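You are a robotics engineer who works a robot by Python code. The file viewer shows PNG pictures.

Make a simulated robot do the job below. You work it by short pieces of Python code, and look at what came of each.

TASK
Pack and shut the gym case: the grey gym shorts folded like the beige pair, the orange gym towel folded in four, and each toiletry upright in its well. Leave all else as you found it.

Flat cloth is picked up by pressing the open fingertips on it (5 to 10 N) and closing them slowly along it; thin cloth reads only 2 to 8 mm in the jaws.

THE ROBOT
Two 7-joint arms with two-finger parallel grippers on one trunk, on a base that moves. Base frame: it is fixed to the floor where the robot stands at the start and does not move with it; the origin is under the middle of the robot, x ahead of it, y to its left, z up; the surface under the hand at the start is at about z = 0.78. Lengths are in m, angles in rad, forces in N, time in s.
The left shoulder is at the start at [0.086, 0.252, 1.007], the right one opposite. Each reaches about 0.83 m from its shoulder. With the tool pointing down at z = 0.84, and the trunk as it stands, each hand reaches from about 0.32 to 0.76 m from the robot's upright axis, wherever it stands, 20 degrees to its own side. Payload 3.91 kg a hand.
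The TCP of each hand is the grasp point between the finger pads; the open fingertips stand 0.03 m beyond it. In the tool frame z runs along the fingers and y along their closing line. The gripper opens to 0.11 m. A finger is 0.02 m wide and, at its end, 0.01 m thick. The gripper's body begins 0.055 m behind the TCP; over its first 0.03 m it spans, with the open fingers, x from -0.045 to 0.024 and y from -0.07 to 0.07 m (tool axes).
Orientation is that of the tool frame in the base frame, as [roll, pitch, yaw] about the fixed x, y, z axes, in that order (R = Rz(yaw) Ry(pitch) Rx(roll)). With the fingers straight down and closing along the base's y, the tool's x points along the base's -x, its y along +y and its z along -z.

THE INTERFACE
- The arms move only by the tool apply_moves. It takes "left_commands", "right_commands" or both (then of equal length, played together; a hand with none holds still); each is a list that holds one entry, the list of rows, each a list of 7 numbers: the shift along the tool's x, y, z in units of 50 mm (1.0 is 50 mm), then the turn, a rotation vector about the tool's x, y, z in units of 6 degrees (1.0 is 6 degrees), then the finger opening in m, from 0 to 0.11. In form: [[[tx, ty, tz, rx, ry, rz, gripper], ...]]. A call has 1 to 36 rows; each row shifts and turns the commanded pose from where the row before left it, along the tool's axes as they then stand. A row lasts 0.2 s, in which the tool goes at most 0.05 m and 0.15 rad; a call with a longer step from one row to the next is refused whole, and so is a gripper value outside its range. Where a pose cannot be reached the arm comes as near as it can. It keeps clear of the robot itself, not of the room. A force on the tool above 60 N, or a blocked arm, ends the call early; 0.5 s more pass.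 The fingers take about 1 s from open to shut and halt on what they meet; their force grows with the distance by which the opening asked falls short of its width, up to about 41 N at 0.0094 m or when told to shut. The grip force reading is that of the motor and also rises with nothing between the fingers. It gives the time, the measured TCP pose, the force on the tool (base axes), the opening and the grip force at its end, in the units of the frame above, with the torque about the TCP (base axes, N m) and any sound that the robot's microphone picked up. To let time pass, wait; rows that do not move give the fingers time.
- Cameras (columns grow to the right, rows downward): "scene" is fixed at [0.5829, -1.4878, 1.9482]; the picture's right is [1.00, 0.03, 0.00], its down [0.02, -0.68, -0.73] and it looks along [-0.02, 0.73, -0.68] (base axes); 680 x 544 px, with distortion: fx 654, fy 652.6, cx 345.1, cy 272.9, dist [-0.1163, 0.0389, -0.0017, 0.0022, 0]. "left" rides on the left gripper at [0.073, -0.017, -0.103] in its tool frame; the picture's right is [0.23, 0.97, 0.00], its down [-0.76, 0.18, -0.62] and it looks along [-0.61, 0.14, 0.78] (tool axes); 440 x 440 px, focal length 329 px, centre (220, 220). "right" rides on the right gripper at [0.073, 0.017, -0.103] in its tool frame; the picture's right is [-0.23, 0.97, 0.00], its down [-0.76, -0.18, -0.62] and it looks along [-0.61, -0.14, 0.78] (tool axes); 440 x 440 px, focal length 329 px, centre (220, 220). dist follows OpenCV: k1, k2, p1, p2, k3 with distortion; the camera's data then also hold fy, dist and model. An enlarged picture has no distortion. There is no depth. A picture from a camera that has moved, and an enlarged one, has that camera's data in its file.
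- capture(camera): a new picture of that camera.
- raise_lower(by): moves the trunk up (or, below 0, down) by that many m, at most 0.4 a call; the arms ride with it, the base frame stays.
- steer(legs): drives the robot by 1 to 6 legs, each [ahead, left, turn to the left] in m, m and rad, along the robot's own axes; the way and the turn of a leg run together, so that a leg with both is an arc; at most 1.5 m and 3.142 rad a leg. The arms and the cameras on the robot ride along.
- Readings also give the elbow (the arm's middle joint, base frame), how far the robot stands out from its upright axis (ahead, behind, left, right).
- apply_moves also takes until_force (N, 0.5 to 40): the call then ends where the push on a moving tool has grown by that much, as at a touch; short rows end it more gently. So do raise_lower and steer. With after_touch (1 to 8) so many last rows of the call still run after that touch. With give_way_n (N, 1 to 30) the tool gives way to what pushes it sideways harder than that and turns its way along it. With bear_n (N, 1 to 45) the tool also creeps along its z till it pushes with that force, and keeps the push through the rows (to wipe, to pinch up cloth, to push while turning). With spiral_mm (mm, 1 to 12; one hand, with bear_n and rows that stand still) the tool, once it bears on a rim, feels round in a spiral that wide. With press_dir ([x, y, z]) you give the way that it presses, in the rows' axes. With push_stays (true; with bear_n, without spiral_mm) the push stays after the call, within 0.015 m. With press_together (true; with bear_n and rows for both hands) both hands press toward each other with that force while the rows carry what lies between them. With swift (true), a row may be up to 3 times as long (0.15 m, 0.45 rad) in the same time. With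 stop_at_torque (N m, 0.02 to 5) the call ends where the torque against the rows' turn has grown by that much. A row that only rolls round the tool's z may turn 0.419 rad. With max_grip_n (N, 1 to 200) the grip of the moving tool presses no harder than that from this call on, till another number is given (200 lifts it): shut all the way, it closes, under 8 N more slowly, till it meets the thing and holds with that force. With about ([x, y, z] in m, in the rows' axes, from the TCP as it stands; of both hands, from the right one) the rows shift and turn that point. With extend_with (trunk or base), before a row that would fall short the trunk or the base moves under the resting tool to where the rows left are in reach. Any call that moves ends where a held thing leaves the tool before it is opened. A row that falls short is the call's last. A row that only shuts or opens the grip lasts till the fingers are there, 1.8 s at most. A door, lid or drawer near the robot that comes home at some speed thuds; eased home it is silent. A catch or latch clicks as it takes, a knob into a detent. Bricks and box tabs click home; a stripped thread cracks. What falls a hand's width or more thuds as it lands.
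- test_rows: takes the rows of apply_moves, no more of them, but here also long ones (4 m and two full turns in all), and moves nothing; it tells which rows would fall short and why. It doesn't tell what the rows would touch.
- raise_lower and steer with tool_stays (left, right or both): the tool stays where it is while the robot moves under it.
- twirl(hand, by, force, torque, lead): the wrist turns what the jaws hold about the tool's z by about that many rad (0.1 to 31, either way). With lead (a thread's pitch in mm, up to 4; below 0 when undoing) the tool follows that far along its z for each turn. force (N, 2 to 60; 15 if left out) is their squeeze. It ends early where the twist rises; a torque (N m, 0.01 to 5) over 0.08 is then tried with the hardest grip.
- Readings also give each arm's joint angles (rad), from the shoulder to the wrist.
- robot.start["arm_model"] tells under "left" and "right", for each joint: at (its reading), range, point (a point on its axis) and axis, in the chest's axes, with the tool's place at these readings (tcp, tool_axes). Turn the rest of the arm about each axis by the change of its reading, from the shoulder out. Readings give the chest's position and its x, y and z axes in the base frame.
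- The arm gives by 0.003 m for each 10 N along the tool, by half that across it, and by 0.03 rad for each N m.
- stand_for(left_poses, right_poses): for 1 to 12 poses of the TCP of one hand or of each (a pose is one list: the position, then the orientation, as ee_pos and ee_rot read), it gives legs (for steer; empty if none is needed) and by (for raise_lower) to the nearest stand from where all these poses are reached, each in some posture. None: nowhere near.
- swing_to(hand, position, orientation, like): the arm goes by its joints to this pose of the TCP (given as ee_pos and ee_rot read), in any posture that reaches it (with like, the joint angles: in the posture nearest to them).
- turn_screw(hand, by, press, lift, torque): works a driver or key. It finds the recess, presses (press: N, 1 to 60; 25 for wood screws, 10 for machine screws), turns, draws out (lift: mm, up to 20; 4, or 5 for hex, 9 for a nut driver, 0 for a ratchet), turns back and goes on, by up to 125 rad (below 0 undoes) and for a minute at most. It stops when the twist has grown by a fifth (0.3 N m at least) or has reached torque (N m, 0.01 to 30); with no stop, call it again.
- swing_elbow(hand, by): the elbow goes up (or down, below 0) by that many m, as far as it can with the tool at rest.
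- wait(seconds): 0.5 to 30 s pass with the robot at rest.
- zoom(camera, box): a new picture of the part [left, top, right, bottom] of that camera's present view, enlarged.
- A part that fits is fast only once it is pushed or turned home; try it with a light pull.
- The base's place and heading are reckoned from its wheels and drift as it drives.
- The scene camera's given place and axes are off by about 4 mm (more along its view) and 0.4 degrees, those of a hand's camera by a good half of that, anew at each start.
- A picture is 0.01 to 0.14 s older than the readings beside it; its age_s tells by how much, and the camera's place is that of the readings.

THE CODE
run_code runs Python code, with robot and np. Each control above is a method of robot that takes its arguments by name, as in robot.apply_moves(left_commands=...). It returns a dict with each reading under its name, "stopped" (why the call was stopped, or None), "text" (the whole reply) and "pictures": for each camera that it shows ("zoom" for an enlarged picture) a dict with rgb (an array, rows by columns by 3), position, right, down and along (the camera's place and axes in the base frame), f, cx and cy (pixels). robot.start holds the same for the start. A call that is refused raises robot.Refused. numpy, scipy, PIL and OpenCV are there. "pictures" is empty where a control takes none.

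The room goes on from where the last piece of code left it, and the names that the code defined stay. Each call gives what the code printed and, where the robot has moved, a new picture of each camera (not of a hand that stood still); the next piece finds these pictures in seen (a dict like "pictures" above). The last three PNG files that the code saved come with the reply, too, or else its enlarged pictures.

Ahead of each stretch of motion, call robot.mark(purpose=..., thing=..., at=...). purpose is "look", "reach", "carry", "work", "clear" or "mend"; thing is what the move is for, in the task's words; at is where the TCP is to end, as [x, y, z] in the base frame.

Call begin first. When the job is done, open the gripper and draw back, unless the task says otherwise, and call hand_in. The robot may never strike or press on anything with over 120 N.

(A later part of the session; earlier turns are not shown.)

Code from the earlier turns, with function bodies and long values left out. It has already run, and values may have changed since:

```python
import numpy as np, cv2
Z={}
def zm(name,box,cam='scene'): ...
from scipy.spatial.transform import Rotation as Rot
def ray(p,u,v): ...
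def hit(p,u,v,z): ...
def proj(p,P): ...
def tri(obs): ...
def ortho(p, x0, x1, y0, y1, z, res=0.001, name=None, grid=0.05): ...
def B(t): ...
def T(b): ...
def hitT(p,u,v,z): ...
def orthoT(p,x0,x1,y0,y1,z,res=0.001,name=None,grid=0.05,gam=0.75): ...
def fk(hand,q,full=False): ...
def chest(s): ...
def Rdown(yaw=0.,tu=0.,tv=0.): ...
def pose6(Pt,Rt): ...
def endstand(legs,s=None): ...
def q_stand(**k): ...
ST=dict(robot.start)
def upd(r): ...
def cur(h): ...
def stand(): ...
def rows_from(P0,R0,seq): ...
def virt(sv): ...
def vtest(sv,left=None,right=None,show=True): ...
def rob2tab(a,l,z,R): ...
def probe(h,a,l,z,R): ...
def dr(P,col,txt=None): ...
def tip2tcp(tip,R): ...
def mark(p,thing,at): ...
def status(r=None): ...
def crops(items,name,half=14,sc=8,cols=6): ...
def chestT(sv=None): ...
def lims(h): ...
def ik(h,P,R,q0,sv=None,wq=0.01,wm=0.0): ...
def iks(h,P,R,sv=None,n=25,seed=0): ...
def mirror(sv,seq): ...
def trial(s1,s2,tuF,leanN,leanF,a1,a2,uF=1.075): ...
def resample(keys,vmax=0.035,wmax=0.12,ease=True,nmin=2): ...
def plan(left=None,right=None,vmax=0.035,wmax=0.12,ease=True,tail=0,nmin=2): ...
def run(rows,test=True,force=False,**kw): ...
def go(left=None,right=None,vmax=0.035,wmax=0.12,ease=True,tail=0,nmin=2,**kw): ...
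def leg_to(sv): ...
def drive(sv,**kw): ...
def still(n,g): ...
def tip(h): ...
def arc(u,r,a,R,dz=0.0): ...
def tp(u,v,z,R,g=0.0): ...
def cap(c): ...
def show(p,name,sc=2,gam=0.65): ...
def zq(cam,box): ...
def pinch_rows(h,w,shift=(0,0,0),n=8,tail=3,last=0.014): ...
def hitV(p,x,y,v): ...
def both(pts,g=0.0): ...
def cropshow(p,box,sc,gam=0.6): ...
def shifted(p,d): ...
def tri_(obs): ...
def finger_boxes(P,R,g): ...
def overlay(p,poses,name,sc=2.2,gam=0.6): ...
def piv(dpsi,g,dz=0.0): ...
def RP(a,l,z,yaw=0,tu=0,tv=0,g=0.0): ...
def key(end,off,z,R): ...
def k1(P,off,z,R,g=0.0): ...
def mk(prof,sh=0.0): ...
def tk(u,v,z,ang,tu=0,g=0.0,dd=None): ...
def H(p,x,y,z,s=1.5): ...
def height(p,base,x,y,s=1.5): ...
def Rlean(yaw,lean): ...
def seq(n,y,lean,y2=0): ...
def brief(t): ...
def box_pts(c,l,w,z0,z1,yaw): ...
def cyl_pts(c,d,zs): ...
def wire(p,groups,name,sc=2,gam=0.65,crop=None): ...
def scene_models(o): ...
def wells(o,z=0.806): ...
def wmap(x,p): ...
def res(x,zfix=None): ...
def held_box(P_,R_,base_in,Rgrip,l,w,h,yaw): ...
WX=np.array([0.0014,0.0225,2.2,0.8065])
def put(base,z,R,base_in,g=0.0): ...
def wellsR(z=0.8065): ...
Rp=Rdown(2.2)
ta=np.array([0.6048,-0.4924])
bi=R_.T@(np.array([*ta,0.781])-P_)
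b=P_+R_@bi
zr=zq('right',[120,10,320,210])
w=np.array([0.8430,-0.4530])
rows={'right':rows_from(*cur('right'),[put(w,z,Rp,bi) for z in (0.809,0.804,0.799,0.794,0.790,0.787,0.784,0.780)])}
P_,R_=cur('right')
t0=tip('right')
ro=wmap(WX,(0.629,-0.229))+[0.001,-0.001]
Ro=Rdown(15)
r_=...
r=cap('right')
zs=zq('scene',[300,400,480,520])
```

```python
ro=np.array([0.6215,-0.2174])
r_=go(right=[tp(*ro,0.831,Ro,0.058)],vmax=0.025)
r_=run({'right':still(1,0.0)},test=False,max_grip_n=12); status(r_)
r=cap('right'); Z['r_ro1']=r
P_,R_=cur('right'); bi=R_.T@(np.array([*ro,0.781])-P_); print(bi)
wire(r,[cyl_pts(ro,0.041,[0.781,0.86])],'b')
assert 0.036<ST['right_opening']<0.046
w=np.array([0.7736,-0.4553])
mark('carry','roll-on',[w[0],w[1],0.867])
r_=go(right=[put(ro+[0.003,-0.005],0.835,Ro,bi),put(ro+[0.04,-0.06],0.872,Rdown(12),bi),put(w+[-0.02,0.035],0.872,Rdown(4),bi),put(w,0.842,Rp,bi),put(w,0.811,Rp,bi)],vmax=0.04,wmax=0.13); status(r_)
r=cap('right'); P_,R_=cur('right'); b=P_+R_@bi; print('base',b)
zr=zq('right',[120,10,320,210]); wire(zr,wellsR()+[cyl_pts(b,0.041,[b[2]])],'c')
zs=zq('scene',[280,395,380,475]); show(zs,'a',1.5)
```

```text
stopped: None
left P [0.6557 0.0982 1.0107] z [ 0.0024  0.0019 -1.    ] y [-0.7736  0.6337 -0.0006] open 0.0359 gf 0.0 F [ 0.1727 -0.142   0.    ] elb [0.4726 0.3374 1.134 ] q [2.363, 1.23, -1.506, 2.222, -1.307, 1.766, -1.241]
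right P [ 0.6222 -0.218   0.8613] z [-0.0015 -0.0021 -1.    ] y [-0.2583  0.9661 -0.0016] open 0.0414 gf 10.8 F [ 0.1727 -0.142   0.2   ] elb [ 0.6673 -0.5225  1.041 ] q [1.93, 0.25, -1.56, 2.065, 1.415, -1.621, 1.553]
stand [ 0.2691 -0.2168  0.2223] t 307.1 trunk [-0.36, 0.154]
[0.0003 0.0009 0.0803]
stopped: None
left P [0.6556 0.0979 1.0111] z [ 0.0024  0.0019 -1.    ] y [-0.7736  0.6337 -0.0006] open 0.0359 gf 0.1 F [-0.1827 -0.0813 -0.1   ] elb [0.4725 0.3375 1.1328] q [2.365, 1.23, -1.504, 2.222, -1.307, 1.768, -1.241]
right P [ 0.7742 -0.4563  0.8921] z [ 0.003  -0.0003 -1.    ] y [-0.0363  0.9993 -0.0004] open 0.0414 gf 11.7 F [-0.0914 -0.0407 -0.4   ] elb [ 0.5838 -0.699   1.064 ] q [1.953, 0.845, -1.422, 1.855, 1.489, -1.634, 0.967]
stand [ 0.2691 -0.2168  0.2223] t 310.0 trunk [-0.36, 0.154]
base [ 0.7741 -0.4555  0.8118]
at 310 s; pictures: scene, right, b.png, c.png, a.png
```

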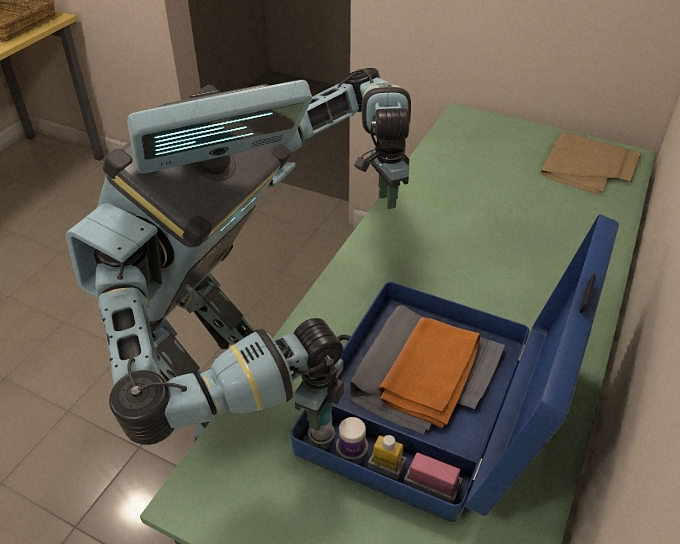

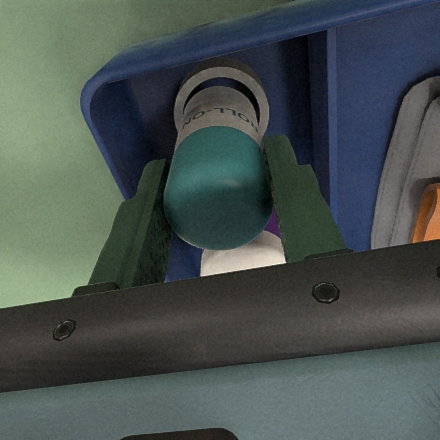

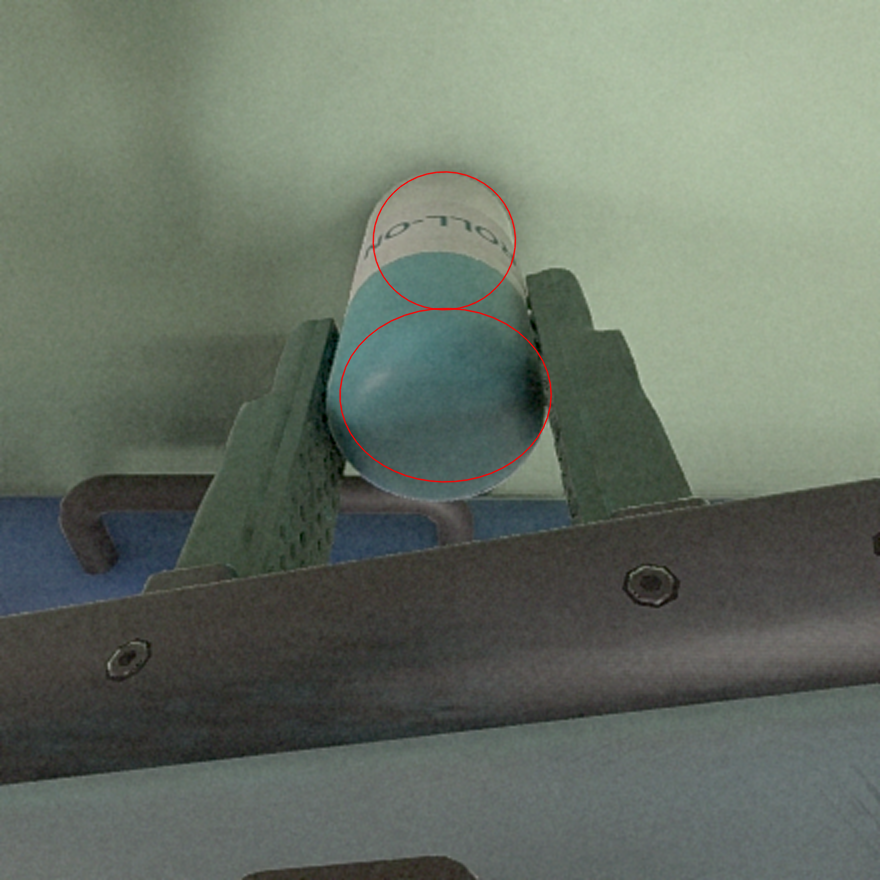

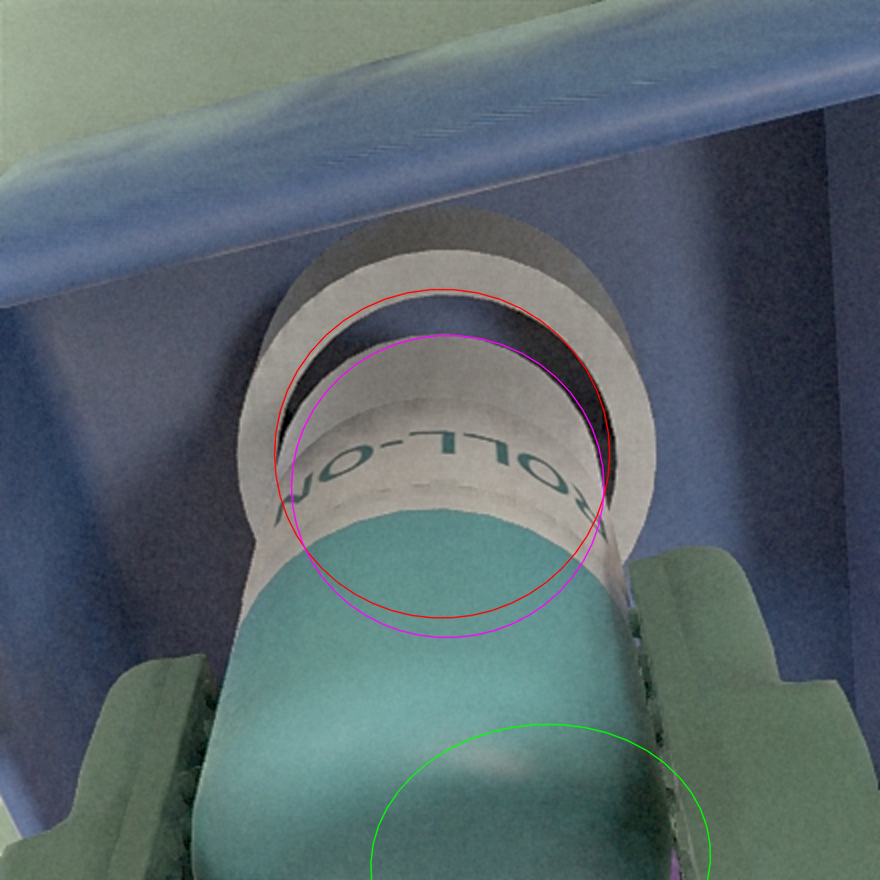

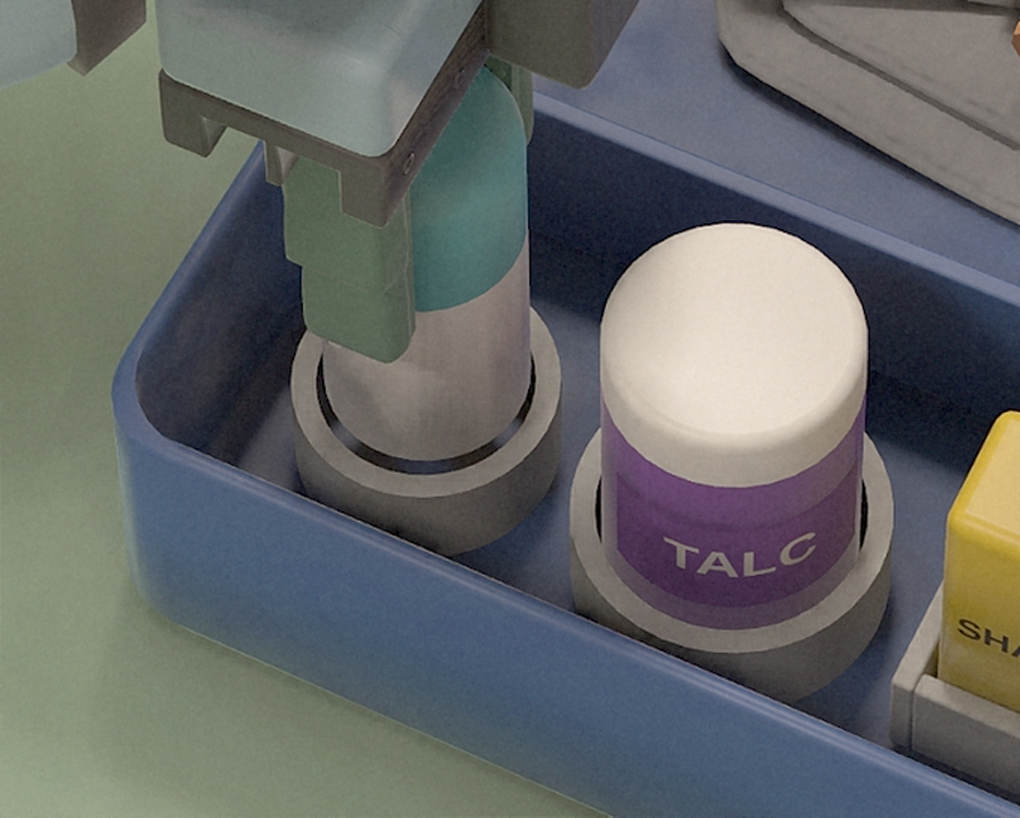

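```python
w=np.array([0.7730,-0.4545])
rows={'right':rows_from(*cur('right'),[put(w,z,Rp,bi) for z in (0.810,0.805,0.800,0.795,0.790,0.787,0.784,0.780)])}
r_=run(rows,until_force=5); status(r_)
P_,R_=cur('right'); print('base',P_+R_@bi)
zs=zq('scene',[280,395,380,475]); show(zs,'a',1.2)
# lid geometry from the scene camera
z2=zq('scene',[440,200,680,540]); z1=zq('scene',[545,205,665,325]); z3=zq('scene',[520,330,620,430]); z4=zq('scene',[440,440,540,540])
show(z3,'b',1.2); show(z4,'c',1.2)
```

```text
STOPPED stopped in row 8 (right hand): the force on the tool changed by as much as was asked; the commanded pose now lies on the row's line, as far along as the tool got
stopped: stopped in row 8 (right hand): the force on the tool changed by as much as was asked; the commanded pose now lies on the row's line, as far along as the tool got
left P [0.6554 0.098  1.011 ] z [ 0.0024  0.0019 -1.    ] y [-0.7736  0.6337 -0.0006] open 0.0359 gf 0.0 F [-0.2334 -0.2134 -0.1   ] elb [0.4725 0.3375 1.1328] q [2.363, 1.23, -1.504, 2.222, -1.307, 1.768, -1.241]
right P [ 0.773  -0.4541  0.8671] z [ 0.003  -0.0003 -1.    ] y [-0.0363  0.9993 -0.0004] open 0.0414 gf 11.0 F [-0.2534 -0.6601  0.5   ] elb [ 0.5836 -0.6981  1.052 ] q [1.906, 0.841, -1.436, 1.854, 1.443, -1.595, 0.969]
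stand [ 0.2691 -0.2168  0.2223] t 312.2 trunk [-0.359, 0.155]
base [ 0.7729 -0.4533  0.7868]
at 312 s; pictures: scene, right, a.png, b.png, c.png
```

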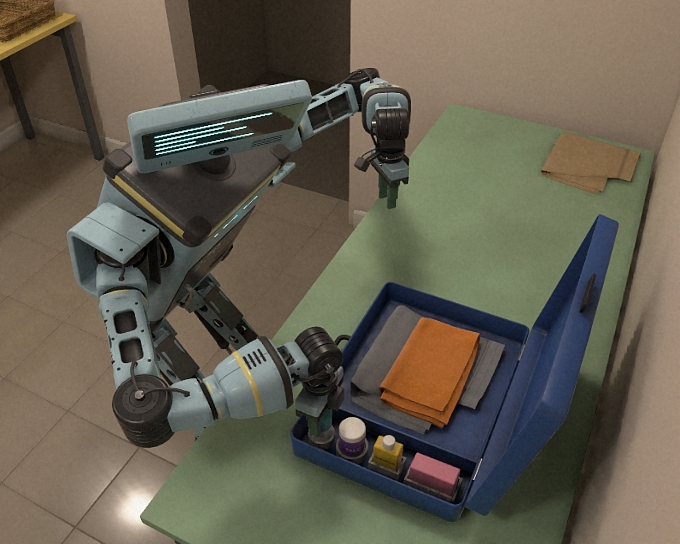

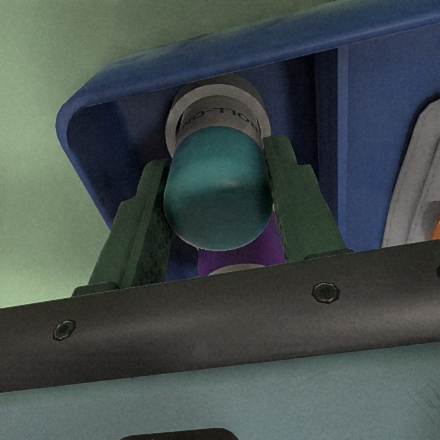

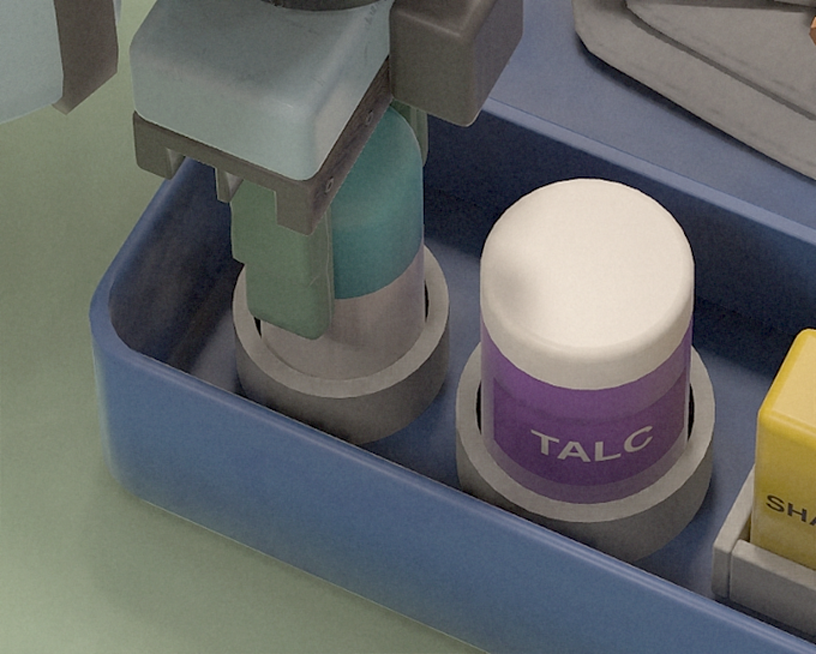

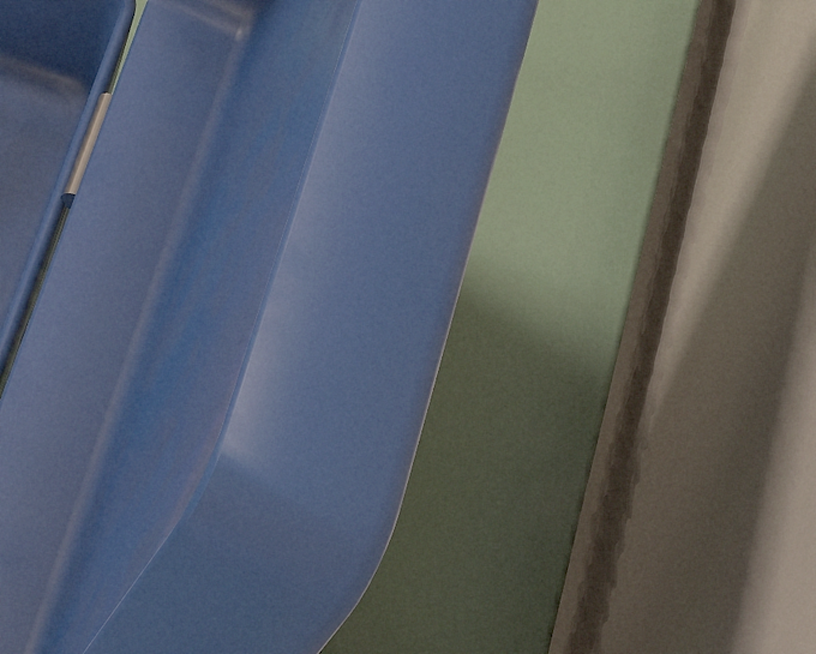

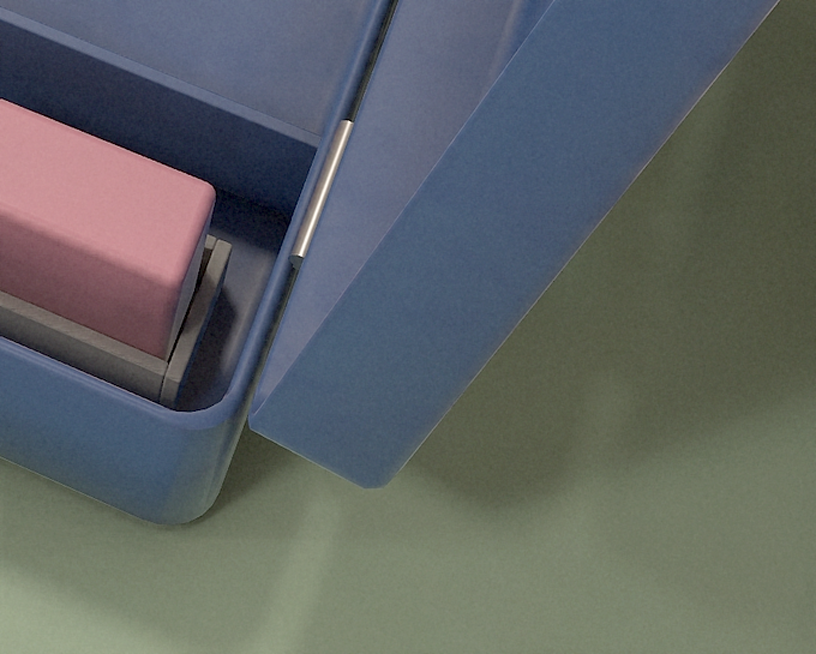

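```python
def HV(p,x,y,v,s):
    o,d=ray(p,x/s,y/s); o=T(o); d=T(d); return o+d*(v-o[1])/d[1]
print('case right rim/bottom',H(z4,100,385,0.847,1.2),H(z4,100,503,0.781,1.2), H(z4,230,425,0.847,1.2))
for z in (0.843,0.847,0.851): print('hinge',z,H(z4,347,122,z,1.2),H(z4,298,257,z,1.2),H(z3,106,93,z,1.2),H(z3,70,194,z,1.2))
for v in (-0.526,-0.530):
    a=HV(z4,262,408,v,1.2); b=HV(z4,553,0,v,1.2); c=HV(z3,190,510,v,1.2); d_=HV(z4,385,485,v,1.2); e=HV(z3,355,610,v,1.2)
    print(v,a,b,c,d_,e,np.degrees(np.arctan2(c[2]-a[2],-(c[0]-a[0]))))
print('near top corner',HV(z3,220,455,-0.515,1.2),'far top corner',HV(z1,466,66,-0.045,1.5),HV(z1,592,115,-0.045,1.5))
for hw in (0.04,0.045,0.05):
    print(hw,'near',HV(z1,328,722,-0.281-hw,1.5),HV(z1,349,731,-0.281-hw,1.5),HV(z1,363,672,-0.281-hw,1.5),HV(z1,385,680,-0.281-hw,1.5),'far',HV(z1,386,522,-0.281+hw,1.5),HV(z1,420,467,-0.281+hw,1.5),HV(z1,441,471,-0.281+hw,1.5))
print('back table edge',H(z3,600,400,0.781,1.2),H(z3,690,20,0.781,1.2),H(z3,640,400,0.781,1.2))
print(T(ST['chest position']),ST['chest axes'],ST['stands out'])
print(lims('right'),lims('left'))
```

```text
case right rim/bottom [ 1.0466 -0.5314  0.847 ] [ 1.0539 -0.5318  0.781 ] [ 1.0846 -0.5267  0.847 ]
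hinge 0.843 [ 1.0858 -0.4146  0.843 ] [ 1.086  -0.4648  0.843 ] [ 1.0859 -0.0939  0.843 ] [ 1.0862 -0.1442  0.843 ]
hinge 0.847 [ 1.086  -0.4171  0.847 ] [ 1.0862 -0.4671  0.847 ] [ 1.0861 -0.0976  0.847 ] [ 1.0864 -0.1478  0.847 ]
hinge 0.851 [ 1.0862 -0.4197  0.851 ] [ 1.0864 -0.4695  0.851 ] [ 1.0863 -0.1013  0.851 ] [ 1.0866 -0.1513  0.851 ]
-0.526 [ 1.0919 -0.526   0.8622] [ 1.1331 -0.526   1.1009] [ 1.1492 -0.526   1.1881] [ 1.1301 -0.526   0.8494] [ 1.1883 -0.526   1.175 ] 99.96556525405028
-0.53 [ 1.0922 -0.53    0.8695] [ 1.1331 -0.53    1.1066] [ 1.1491 -0.53    1.1932] [ 1.1302 -0.53    0.8568] [ 1.188  -0.53    1.1801] 99.96556525405025
near top corner [ 1.1516 -0.515   1.1962] far top corner [ 1.1505 -0.045   1.1993] [ 1.1861 -0.045   1.1941]
0.04 near [ 1.1652 -0.321   1.201 ] [ 1.1703 -0.321   1.2003] [ 1.1688 -0.321   1.2196] [ 1.1739 -0.321   1.2192] far [ 1.1649 -0.241   1.1975] [ 1.1681 -0.241   1.2176] [ 1.173  -0.241   1.2182]
0.045 near [ 1.1651 -0.326   1.2057] [ 1.1701 -0.326   1.2049] [ 1.1686 -0.326   1.2242] [ 1.1737 -0.326   1.2238] far [ 1.1651 -0.236   1.1932] [ 1.1683 -0.236   1.2135] [ 1.1732 -0.236   1.2141]
0.05 near [ 1.1649 -0.331   1.2103] [ 1.1699 -0.331   1.2096] [ 1.1684 -0.331   1.2287] [ 1.1735 -0.331   1.2283] far [ 1.1653 -0.231   1.189 ] [ 1.1684 -0.231   1.2093] [ 1.1734 -0.231   1.21  ]
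back table edge [ 1.2725 -0.0995  0.781 ] [1.2727 0.0955 0.781 ] [ 1.285  -0.0935  0.781 ]
[ 0.3234 -0.2186  1.1048] [[0.7913, -0.349, -0.502], [0.4035, 0.915, 0.0], [0.4593, -0.2026, 0.8649]] [0.56, 0.3, 0.62, 0.55]
[[-1.1519 -0.4014 -2.5656  0.0349 -2.8623 -2.0071 -3.002 ]
 [ 2.9671  2.5656  2.5656  2.5133  2.8623  2.0071  3.002 ]] [[-1.1519 -0.4014 -2.5656  0.0349 -2.8623 -2.0071 -3.002 ]
 [ 2.9671  2.5656  2.5656  2.5133  2.8623  2.0071  3.002 ]]
at 312 s; pictures: none, as the robot has not moved
```

```python
def s2r(p):
    q=wmap(WX,p[:2])+[0.002,0]; return np.array([q[0],q[1],p[2]])
HG=s2r([1.0862,-0.281,0.846]); print('hinge',HG)
Rc_=Rot.from_euler('z',2.2,degrees=True).as_matrix()
def lidax(th):
    t=np.radians(th); return Rc_@np.array([-np.cos(t),0,np.sin(t)]),Rc_@np.array([np.sin(t),0,np.cos(t)]),Rc_@np.array([0,1.,0])
def tabpose(th,al=90,side=1,flip=1,mis=0,rad=0.367,dv=0.0,g=0.0):
    """side=+1: hand comes from the right. al: angle between tool and front wall. mis: tool pitch lags (deg, + = flatter)"""
    d,n,v=lidax(th); d2,n2,_=lidax(th-mis); a=np.radians(al)
    z=-d2*np.sin(a)+side*v*np.cos(a); y=flip*n2; x=np.cross(y,z); R=np.stack([x,y,z],1)
    tipp=HG+d*(rad+0.01*abs(np.cos(a)))+n*0.019+v*dv
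    return (tipp-0.03*z,R,g)
for h in ('left','right'):
    c,Rc=chestT(); p,r_,pts=fk(h,ST[h+'_joint angles'],True); print(h,[np.round(c+Rc@q,3) for q in pts],c+Rc@p)
print(T(robot.start['chest position']),robot.start['chest axes'])
for h,side in (('right',1),('left',-1)):
  for al in (90,60,45):
    for flip in (1,-1):
      for mis in (0,20):
        P,R,_=tabpose(100,al,side,flip,mis)
        t=robot.stand_for(**{h+'_poses':[pose6(P,R)]})
        print(h,al,flip,mis,t['text'][:200] if t else None)
show(Z['z_trunk'],'a',1.3); show(Z['z_robot'],'b',1.3)
```

```text
hinge [ 1.0821 -0.2521  0.846 ]
left [array([ 0.34 , -0.037,  1.095]), array([0.34 , 0.033, 1.095]), array([0.372, 0.128, 1.104]), array([0.473, 0.338, 1.133]), array([0.547, 0.272, 1.16 ]), array([0.655, 0.098, 1.201]), array([0.655, 0.098, 1.146])] [0.6552 0.0981 1.011 ]
right [array([ 0.341, -0.401,  1.095]), array([ 0.342, -0.471,  1.095]), array([ 0.407, -0.545,  1.082]), array([ 0.583, -0.698,  1.053]), array([ 0.661, -0.631,  1.052]), array([ 0.772, -0.454,  1.057]), array([ 0.773, -0.454,  1.002])] [ 0.7732 -0.4541  0.8673]
[0.0638 0.0285 1.0185] [[0.8156, 0.0, -0.5787], [0.0, 1.0, 0.0], [0.5787, 0.0, 0.8156]]
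right 90 1 0 legs: [[0.15, 0.0, 0.0], [0.0, 0.0, 1.047]]
by: 0.1
right 90 1 20 legs: [[0.15, 0.0, 0.0], [0.0, 0.0, 1.047]]
by: 0.1
right 90 -1 0 legs: [[0.15, 0.0, 0.0], [0.0, 0.0, 1.047]]
by: 0.1
right 90 -1 20 legs: [[0.15, 0.0, 0.0], [0.0, 0.0, 1.047]]
by: 0.1
right 60 1 0 legs: [[0.15, -0.075, 0.0], [0.0, 0.0, 1.047]]
by: 0.1
right 60 1 20 legs: [[0.15, -0.075, 0.0], [0.0, 0.0, 1.047]]
by: 0.1
right 60 -1 0 legs: [[0.15, -0.075, 0.0], [0.0, 0.0, 1.047]]
by: 0.1
right 60 -1 20 legs: [[0.15, -0.075, 0.0], [0.0, 0.0, 1.047]]
by: 0.1
right 45 1 0 legs: [[0.15, -0.075, 0.0], [0.0, 0.0, 1.047]]
by: 0.1
right 45 1 20 legs: [[0.15, -0.075, 0.0], [0.0, 0.0, 1.047]]
by: 0.1
right 45 -1 0 legs: [[0.15, -0.075, 0.0], [0.0, 0.0, 1.047]]
by: 0.1
right 45 -1 20 legs: [[0.15, -0.075, 0.0], [0.0, 0.0, 1.047]]
by: 0.1
left 90 1 0 legs: [[0.15, -0.225, 0.0], [0.0, 0.0, -1.047]]
by: 0.1
left 90 1 20 legs: [[0.15, -0.225, 0.0], [0.0, 0.0, -1.047]]
by: 0.1
left 90 -1 0 legs: [[0.15, -0.225, 0.0], [0.0, 0.0, -1.047]]
by: 0.1
left 90 -1 20 legs: [[0.15, -0.225, 0.0], [0.0, 0.0, -1.047]]
by: 0.1
left 60 1 0 legs: [[0.15, -0.225, 0.0], [0.0, 0.0, -1.047]]
by: 0.1
left 60 1 20 legs: [[0.225, -0.15, 0.0], [0.0, 0.0, -0.262]]
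by: 0.1
left 60 -1 0 legs: [[0.15, -0.225, 0.0], [0.0, 0.0, -1.047]]
by: 0.1
left 60 -1 20 legs: [[0.225, -0.15, 0.0], [0.0, 0.0, -0.262]]
by: 0.1
left 45 1 0 legs: [[0.225, -0.075, 0.0], [0.0, 0.0, -0.262]]
by: 0.1
left 45 1 20 legs: [[0.225, -0.075, 0.0], [0.0, 0.0, -0.262]]
by: 0.1
left 45 -1 0 legs: [[0.225, -0.075, 0.0], [0.0, 0.0, -0.262]]
by: 0.1
left 45 -1 20 legs: [[0.225, -0.075, 0.0], [0.0, 0.0, -0.262]]
by: 0.1
at 312 s; pictures: scene, a.png, b.png
```

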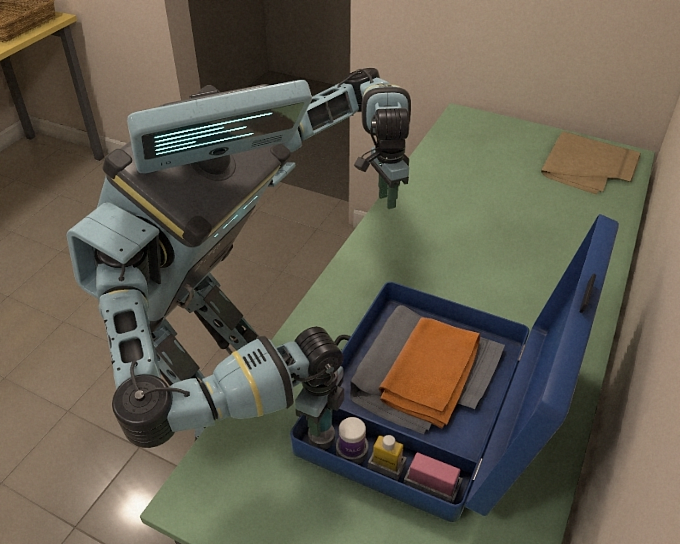

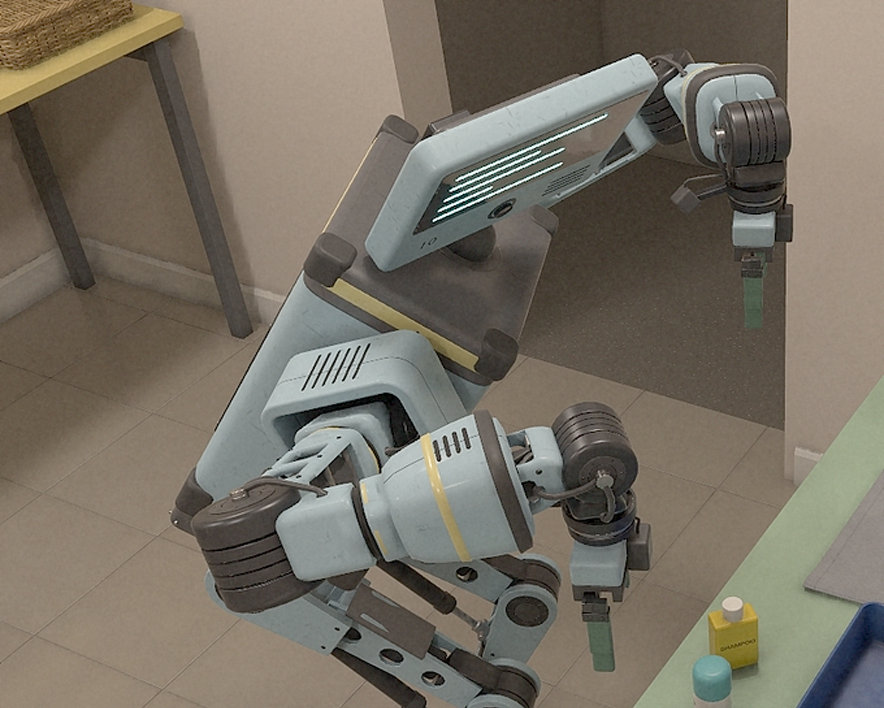

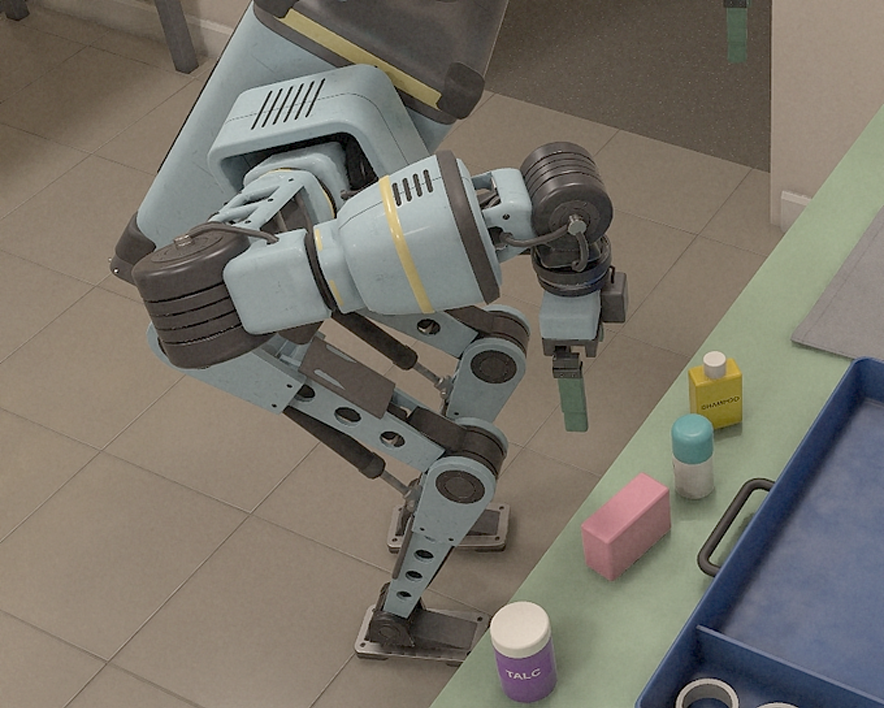

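```python
def sidepose(th,rr=0.23,depth=0.022,g=0.0,dv=0.2465,flip=1):
    d,n,v=lidax(th); z=n; y=flip*v; x=np.cross(y,z); R=np.stack([x,y,z],1)
    return (HG+d*rr+n*depth+v*dv-0.03*z,R,g)
def back(p,s,g=None): return (p[0]-s*p[1][:,2],p[1],p[2] if g is None else g)
print(Rdown(90,35).round(2)); print(tabpose(55,90,1,-1)[1].round(2))
for rr in (0.20,0.24):
    Ls=[sidepose(100,rr,-0.06),sidepose(100,rr)]+[sidepose(t,rr) for t in (90,80,70,60,55,50)]+[sidepose(50,rr,-0.05)]
    print(rr,brief(vtest(None,left=Ls,show=False)['text']))
for al in (90,75,60,50):
    t0=tip('right')
    Rs_=[tp(t0[0],t0[1],0.92,Rp),back(tabpose(55,al,1,-1),0.07)]+[tabpose(t,al,1,-1) for t in (55,45,35,25,15,8,0)]+[back(tabpose(0,al,1,-1),0.035)]
    t=vtest(None,right=Rs_,show=False)['text']; print(al,t[:400])
```

```text
[[-0.   -0.82  0.57]
 [-1.    0.    0.  ]
 [-0.   -0.57 -0.82]]
[[ 0.04 -0.82  0.57]
 [-1.   -0.03  0.02]
 [-0.   -0.57 -0.82]]
0.2 left row 3, 4, 5, 6, 7, 8, 9  joint 3, 5 at its end (1  0.026
0.24 left row 3, 4, 5, 6, 7, 8, 9  joint 5 at its end (1 is  0.027
90 right hand would fall short: row 9, 10 (row 9: the arm would meet the robot's body; short by 0.054 m and 0.14 rad; another posture of the arm reaches the last pose; with extend_with the robot looks for a place from which the rows are in reach)
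75 right hand would fall short: row 7, 8, 9, 10 (row 7: joint 4 at its end (1 is at the shoulder); short by 0.054 m and 0.14 rad; another posture of the arm reaches the last pose; with extend_with the robot looks for a place from which the rows are in reach)
60 right hand would fall short: row 7, 8, 9, 10 (row 7: joint 4 at its end (1 is at the shoulder); short by 0.064 m and 0.157 rad; another posture of the arm reaches the last pose; with extend_with the robot looks for a place from which the rows are in reach)
50 right hand would fall short: row 7 (row 7: joint 4 at its end (1 is at the shoulder); short by 0.033 m and 0.087 rad; another posture of the arm reaches the last pose; with extend_with the robot looks for a place from which the rows are in reach)
at 312 s; pictures: scene
```

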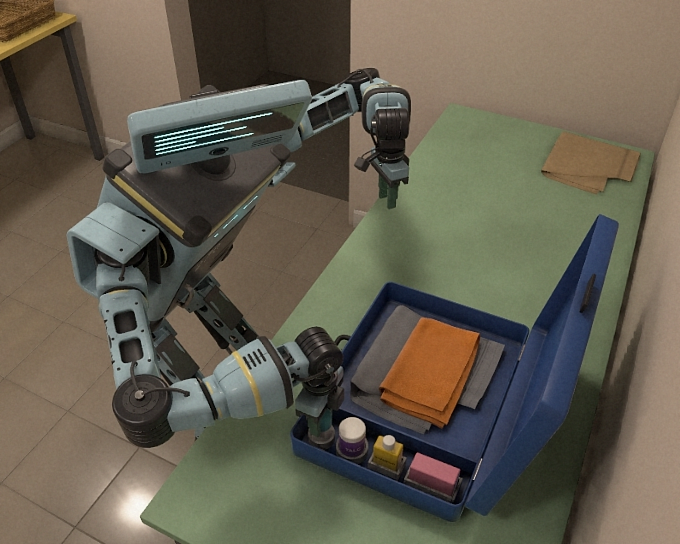

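```python
t0=tip('right')
def dense(h,keys,vmax=0.06,wmax=0.25):
    P,R=cur(h); out=resample({h:[(P,R,0.05)]+[(k[0],k[1],0.05) for k in keys]},0.045,0.14,False)[h]
    st=max(1,int(np.ceil(len(out)/34))); o=out[st-1::st]
    if len(out)%st: o.append(out[-1])
    return o
for al in (75,60,50,42):
  for mis in (0,-12):
    for flip in (1,-1):
        Ls=[back(tabpose(55,al,-1,flip),0.07)]+[tabpose(t,al,-1,flip,mis*(55-t)/55) for t in (55,45,35,25,15,8,0)]+[back(tabpose(0,al,-1,flip,mis),0.035)]
        park=[tp(t0[0],t0[1],0.92,Rp)]+[tp(0.62,-0.65,1.0,Rp)]*(len(Ls)-1)
        try: t=brief(vtest(None,left=Ls,right=park,show=False)['text'])
        except Exception as e: t=str(e)[:100]
        print('left tab',al,mis,flip,t)
for al in (60,50,42):
  for mis in (0,-12):
    Rs_=[tp(t0[0],t0[1],0.92,Rp),back(tabpose(55,al,1,-1),0.07)]+[tabpose(t,al,1,-1,mis*(55-t)/55) for t in (55,45,35,25,15,8,0)]+[back(tabpose(0,al,1,-1,mis),0.035)]
    print('right tab',al,mis,brief(vtest(None,right=Rs_,show=False)['text']))
for h,dv in (('left',0.2465),('right',-0.2465)):
  for flip in (1,-1):
    for th in (100,55):
        print('--',h,flip,th); P,R,_=sidepose(th,0.22,dv=dv,flip=flip); iks(h,P,R,n=12)
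```

```text
left tab 75 0 1 left row 1, 2, 3, 8, 9  joint 7 at its end (1 is  0.074
left tab 75 0 -1 left row 8, 9  the arm would meet the ro 0.051
left tab 75 -12 1 left row 1, 2, 3, 4, 9  joint 7 at its end (1 is  0.074
left tab 75 -12 -1 left row 9  the arm would meet the ro 0.012
left tab 60 0 1 left row 1, 2, 3, 4, 6, 7, 8, 9  joint 7 at its end (1 is  0.076
left tab 60 0 -1 left row 6, 7, 8, 9  joint 5 at its end (1 is  0.032
left tab 60 -12 1 left row 1, 2, 3, 4, 7, 8, 9  joint 7 at its end (1 is  0.076
left tab 60 -12 -1 left row 7, 8, 9  the arm would meet the ro 0.046
left tab 50 0 1 left row 1, 2, 3, 4, 6, 7, 8, 9  joint 7 at its end (1 is  0.079
left tab 50 0 -1 left row 6, 7, 8, 9  joint 5 at its end (1 is  0.056
left tab 50 -12 1 left row 1, 2, 3, 4, 6, 7, 8, 9  joint 7 at its end (1 is  0.079
left tab 50 -12 -1 left row 6, 7, 8, 9  joint 5 at its end (1 is  0.029
left tab 42 0 1 left row 1, 2, 3, 4, 6, 7, 8, 9  joint 7 at its end (1 is  0.079
left tab 42 0 -1 OK
left tab 42 -12 1 left row 1, 2, 3, 4, 6, 7, 8, 9  joint 7 at its end (1 is  0.079
left tab 42 -12 -1 OK
right tab 60 0 right row 7, 8, 9, 10  joint 4 at its end (1 is  0.064
right tab 60 -12 right row 7, 8, 9, 10  joint 4 at its end (1 is  0.045
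right tab 50 0 right row 7  joint 4 at its end (1 is  0.033
right tab 50 -12 right row 7, 8  joint 4 at its end (1 is  0.016
right tab 42 0 OK
right tab 42 -12 OK
-- left 1 100
left [ 2.18  0.44 -1.73  1.09 -2.83  0.68 -1.67] elbow [0.6527 0.1484 1.1162] margin 0.03
left [ 2.53 -0.4   2.55  1.09 -0.08 -0.36 -2.36] elbow [ 0.6345 -0.0802  1.2036] margin 0.00
left [ 1.8   0.35 -0.93  1.09  0.12 -0.77  0.89] elbow [0.6513 0.1256 1.0169] margin 0.75
-- left 1 55
left [ 1.07  0.35 -0.56  1.63  1.56  0.61 -1.26] elbow [0.5252 0.1317 0.8348] margin 0.75
left [-1.09  2.54  1.08  1.63 -0.83 -1.53  2.26] elbow [0.6279 0.2003 1.0667] margin 0.02
left [ 1.19  0.48 -0.78  1.63 -1.43 -0.8   1.89] elbow [0.5428 0.1698 0.8671] margin 0.88
left [ 0.94 -0.33  0.19  1.63  2.13 -0.26 -2.45] elbow [ 0.4953 -0.0679  0.817 ] margin 0.07
-- left -1 100
left [ 1.61 -0.28  0.33  1.09  2.86  0.71 -0.18] elbow [ 0.6379 -0.0477  0.9677] margin 0.00
left [ 2.    0.43 -1.37  1.09  0.23 -0.73 -1.93] elbow [0.6529 0.1475 1.0706] margin 0.83
left [ 2.14  0.44 -1.65  1.09 -2.85  0.69  1.42] elbow [0.6529 0.1494 1.1067] margin 0.02
-- left -1 55
left [ 1.07  0.35 -0.56  1.63  1.56  0.61  1.88] elbow [0.5257 0.1329 0.8356] margin 0.75
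left [-1.12  2.53  1.12  1.63  2.28  1.51  2.24] elbow [0.6252 0.2034 1.0591] margin 0.03
left [ 1.24  0.53 -0.88  1.63 -1.38 -0.87 -1.23] elbow [0.5503 0.1819 0.882 ] margin 0.88
left [-1.07  2.55  1.05  1.63 -0.82 -1.54 -0.87] elbow [0.6296 0.198  1.0712] margin 0.01
left [ 0.94 -0.29  0.14  1.63  2.28 -0.22  0.58] elbow [ 0.495  -0.0562  0.8128] margin 0.11
-- right 1 100
right [ 2.06  0.52 -1.49  0.97 -2.71  0.46 -2.03] elbow [ 0.6451 -0.61    1.0871] margin 0.15
right [ 2.13 -0.4   1.64  0.97 -0.32 -0.61 -1.37] elbow [ 0.6591 -0.3668  1.1041] margin 0.00
right [ 1.79  0.41 -0.81  0.97  0.37 -0.58  0.56] elbow [ 0.6469 -0.5828  1.0184] margin 0.81
-- right 1 55
right [ 2.3  -0.4   2.51  1.56  0.53 -1.68 -2.55] elbow [ 0.6529 -0.3557  1.1338] margin 0.00
right [-1.02  2.41  0.96  1.56 -0.92 -1.41  2.52] elbow [ 0.6066 -0.6738  1.0847] margin 0.13
right [ 1.03  0.42 -0.36  1.56  1.25  0.39 -0.83] elbow [ 0.5163 -0.5948  0.8385] margin 0.82
right [ 1.   -0.12  0.25  1.56  2.02 -0.33 -2.1 ] elbow [ 0.5198 -0.4382  0.814 ] margin 0.28
right [ 1.23  0.68 -0.81  1.56 -1.5  -0.72  2.23] elbow [ 0.5351 -0.6615  0.9005] margin 0.77
-- right -1 100
right [ 2.07  0.52 -1.51  0.97  0.43 -0.46 -2.01] elbow [ 0.6451 -0.6102  1.0893] margin 0.90
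right [ 1.95  0.5  -1.24  0.97 -2.72  0.5   0.9 ] elbow [ 0.6455 -0.6053  1.0612] margin 0.14
right [ 2.07 -0.4   1.5   0.97  2.85  0.63 -1.26] elbow [ 0.6591 -0.3668  1.0879] margin 0.00
-- right -1 55
right [ 1.11  0.56 -0.57  1.56  1.49  0.56  2.23] elbow [ 0.5244 -0.6331  0.8672] margin 0.77
right [ 2.3  -0.4   2.5   1.56 -2.61  1.68 -2.55] elbow [ 0.6529 -0.3557  1.1336] margin 0.00
right [-1.05  2.4   1.    1.56  2.2   1.39  2.5 ] elbow [ 0.6038 -0.677   1.0782] margin 0.11
right [ 1.3   0.72 -0.93  1.56 -1.44 -0.8  -0.9 ] elbow [ 0.5411 -0.6722  0.9181] margin 0.96
right [-0.99  2.43  0.9   1.56 -0.89 -1.43 -0.61] elbow [ 0.6098 -0.6698  1.0922] margin 0.14
right [ 1.   -0.09  0.22  1.56  2.1  -0.3   0.99] elbow [ 0.5184 -0.4472  0.8122] margin 0.31
at 312 s; pictures: scene
```

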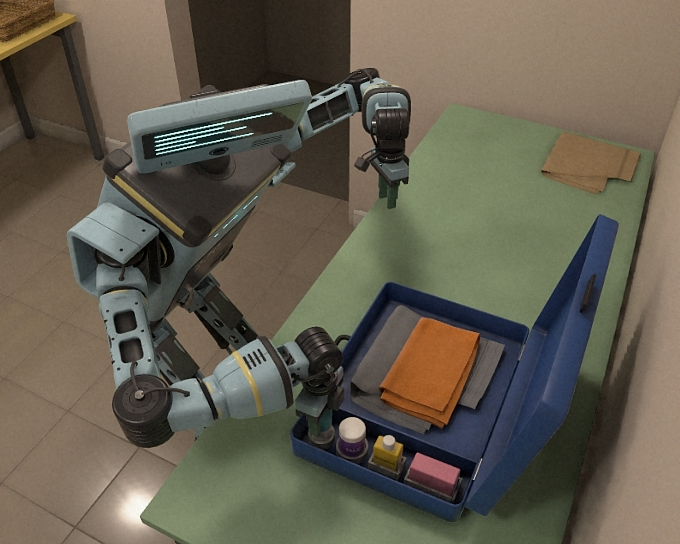

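```python
def sidep(th,pitch,rr=0.22,off=0.0,g=0.0,dv=-0.2485,pn=0.012):
    d,n,v=lidax(th); piv=HG+d*rr+n*pn+v*dv
    R=Rlean(2.2,90-pitch)
    return (piv+(0.012-0.03-off)*R[:,2],R,g)
t0=tip('right')
pit=lambda t:np.interp(t,[58,100],[-8,12])
Rk=[tp(t0[0],t0[1],0.90,Rp,0.052),tp(0.86,-0.47,0.97,Rlean(2.2,30),0.05),sidep(100,12,off=0.07),sidep(100,12)]+[sidep(t,pit(t)) for t in (90,80,70,64,58)]+[sidep(58,-8,off=0.05),tp(0.82,-0.64,1.02,Rlean(2.2,70))]
print(brief(vtest(None,right=Rk,show=False)['text']))
q=np.array(ST['right_joint angles'])
for k in Rk:
    q,e,er,el=ik('right',k[0],k[1],q,wq=0.01,wm=0.02); print(np.round(k[0],3),np.round(q,2),round(e,4),el)
for al in (42,46):
  for mis in (0,-8):
    Lk=[back(tabpose(58,al,-1,-1),0.08)]+[tabpose(t,al,-1,-1,mis*(58-t)/58) for t in (58,50,42,34,26,18,12,6,0)]+[back(tabpose(0,al,-1,-1,mis),0.035)]
    park=[tp(t0[0],t0[1],0.92,Rp)]+[tp(0.7,-0.68,1.0,Rp)]*(len(Lk)-1)
    print(al,mis,brief(vtest(None,left=Lk,right=park,show=False)['text']))
    if al==42:
        q=np.array(ST['left_joint angles'])
        for k in Lk:
            q,e,er,el=ik('left',k[0],k[1],q,wq=0.01,wm=0.02); print(np.round(k[0],3),np.round(q,2),round(e,4),el)
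```

```text
OK
[ 0.773 -0.454  0.93 ] [ 2.13  0.85 -1.54  1.85  1.61 -1.62  0.98] 0.0 [ 0.5854 -0.6987  1.1045]
[ 0.845 -0.471  0.996] [ 2.15  0.92 -1.43  1.93  1.23 -1.43  0.98] 0.0 [ 0.5664 -0.7172  1.1106]
[ 1.056 -0.502  1.079] [ 1.94  0.71 -1.24  1.39  0.42 -0.73  0.99] 0.0 [ 0.6104 -0.6663  1.0622]
[ 1.124 -0.499  1.064] [ 1.95  0.49 -1.19  0.94  0.5  -0.53  0.79] 0.0 [ 0.6475 -0.6005  1.0611]
[ 1.086 -0.501  1.068] [ 1.81  0.6  -1.04  1.23  0.27 -0.62  0.91] 0.0 [ 0.6241 -0.6353  1.0266]
[ 1.047 -0.502  1.066] [ 1.66  0.67 -0.93  1.46  0.09 -0.66  1.01] 0.0 [ 0.5991 -0.6584  0.9947]
[ 1.01  -0.504  1.056] [ 1.5   0.72 -0.82  1.63 -0.09 -0.68  1.1 ] 0.0 [ 0.5721 -0.6736  0.9632]
[ 0.988 -0.504  1.047] [ 1.39  0.74 -0.75  1.72 -0.2  -0.68  1.14] 0.0 [ 0.5545 -0.6783  0.9426]
[ 0.968 -0.505  1.036] [ 1.27  0.74 -0.67  1.79 -0.32 -0.66  1.19] 0.0 [ 0.5358 -0.6796  0.9209]
[ 0.918 -0.507  1.029] [ 1.14  0.81 -0.61  1.98 -0.33 -0.74  1.2 ] 0.0 [ 0.5011 -0.6999  0.9115]
[ 0.792 -0.641  1.03 ] [ 0.47  1.17  0.31  2.27  0.74 -0.95  0.62] 0.0 [ 0.3639 -0.7798  0.9702]
42 0 OK
[ 0.858 -0.179  1.236] [ 2.33  0.5  -1.14  1.47 -1.37  1.16 -0.72] 0.0 [0.6331 0.1705 1.1772]
[ 0.888 -0.237  1.191] [ 2.24  0.35 -1.15  1.37 -1.49  1.09 -0.73] 0.0 [0.6562 0.1228 1.1541]
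[ 0.842 -0.239  1.16 ] [ 2.16  0.46 -1.15  1.71 -1.73  1.01 -0.55] 0.0 [0.6487 0.1568 1.1256]
[ 0.801 -0.241  1.124] [ 2.06  0.52 -1.16  1.98 -2.01  0.98 -0.38] 0.0 [0.6413 0.1772 1.0945]
[ 0.765 -0.242  1.082] [ 1.9   0.55 -1.16  2.18 -2.33  1.01 -0.29] 0.0 [0.634  0.1848 1.0486]
[ 0.735 -0.243  1.036] [ 1.64  0.53 -1.12  2.33 -2.66  1.07 -0.35] 0.0 [0.6149 0.1785 0.9728]
[ 0.712 -0.244  0.986] [ 0.98  0.25 -0.75  2.39 -2.86  1.13 -1.01] 0.0001 [0.5016 0.0965 0.8093]
[ 0.7   -0.245  0.947] [ 0.6   0.04 -0.59  2.37 -2.86  0.98 -1.52] 0.0 [0.3902 0.0317 0.7645]
[ 0.691 -0.245  0.906] [ 0.42  0.02 -0.55  2.31 -2.77  0.76 -1.83] 0.0 [0.3296 0.0233 0.761 ]
[ 0.687 -0.245  0.865] [ 0.34  0.06 -0.54  2.2  -2.59  0.51 -2.11] 0.0 [0.3022 0.0369 0.7628]
[ 0.663 -0.22   0.865] [ 0.24  0.11 -0.5   2.29 -2.52  0.51 -2.18] 0.0 [0.272  0.0553 0.7683]
42 -8 OK
[ 0.858 -0.179  1.236] [ 2.33  0.5  -1.14  1.47 -1.37  1.16 -0.72] 0.0 [0.6331 0.1705 1.1772]
[ 0.888 -0.237  1.191] [ 2.24  0.35 -1.15  1.37 -1.49  1.09 -0.73] 0.0 [0.6562 0.1228 1.1541]
[ 0.843 -0.239  1.161] [ 2.16  0.45 -1.15  1.7  -1.71  1.01 -0.55] 0.0 [0.649  0.1558 1.1267]
[ 0.802 -0.241  1.125] [ 2.07  0.52 -1.16  1.96 -1.97  0.98 -0.39] 0.0 [0.6418 0.1763 1.0977]
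[ 0.766 -0.242  1.083] [ 1.93  0.55 -1.17  2.16 -2.26  1.   -0.28] 0.0 [0.635  0.1853 1.0573]
[ 0.736 -0.243  1.037] [ 1.71  0.54 -1.15  2.31 -2.57  1.06 -0.29] 0.0 [0.6208 0.1827 0.9928]
[ 0.713 -0.244  0.988] [ 1.32  0.47 -1.03  2.38 -2.84  1.09 -0.53] 0.0 [0.5705 0.1631 0.8909]
[ 0.7   -0.244  0.949] [ 0.69  0.08 -0.62  2.38 -2.86  1.09 -1.34] 0.0001 [0.4177 0.0438 0.77  ]
[ 0.692 -0.245  0.909] [ 0.49  0.04 -0.58  2.33 -2.83  0.88 -1.62] 0.0 [0.3516 0.0317 0.7609]
[ 0.687 -0.245  0.868] [ 0.35  0.03 -0.54  2.24 -2.7   0.67 -1.91] 0.0 [0.3078 0.0274 0.7622]
[ 0.663 -0.22   0.871] [ 0.25  0.06 -0.48  2.34 -2.63  0.69 -1.98] 0.0 [0.2757 0.0384 0.7669]
46 0 left row 7, 8, 9, 10, 11  joint 5 at its end (1 is  0.026
46 -8 left row 7, 8, 9, 10, 11  joint 5 at its end (1 is  0.007
at 312 s; pictures: scene
```

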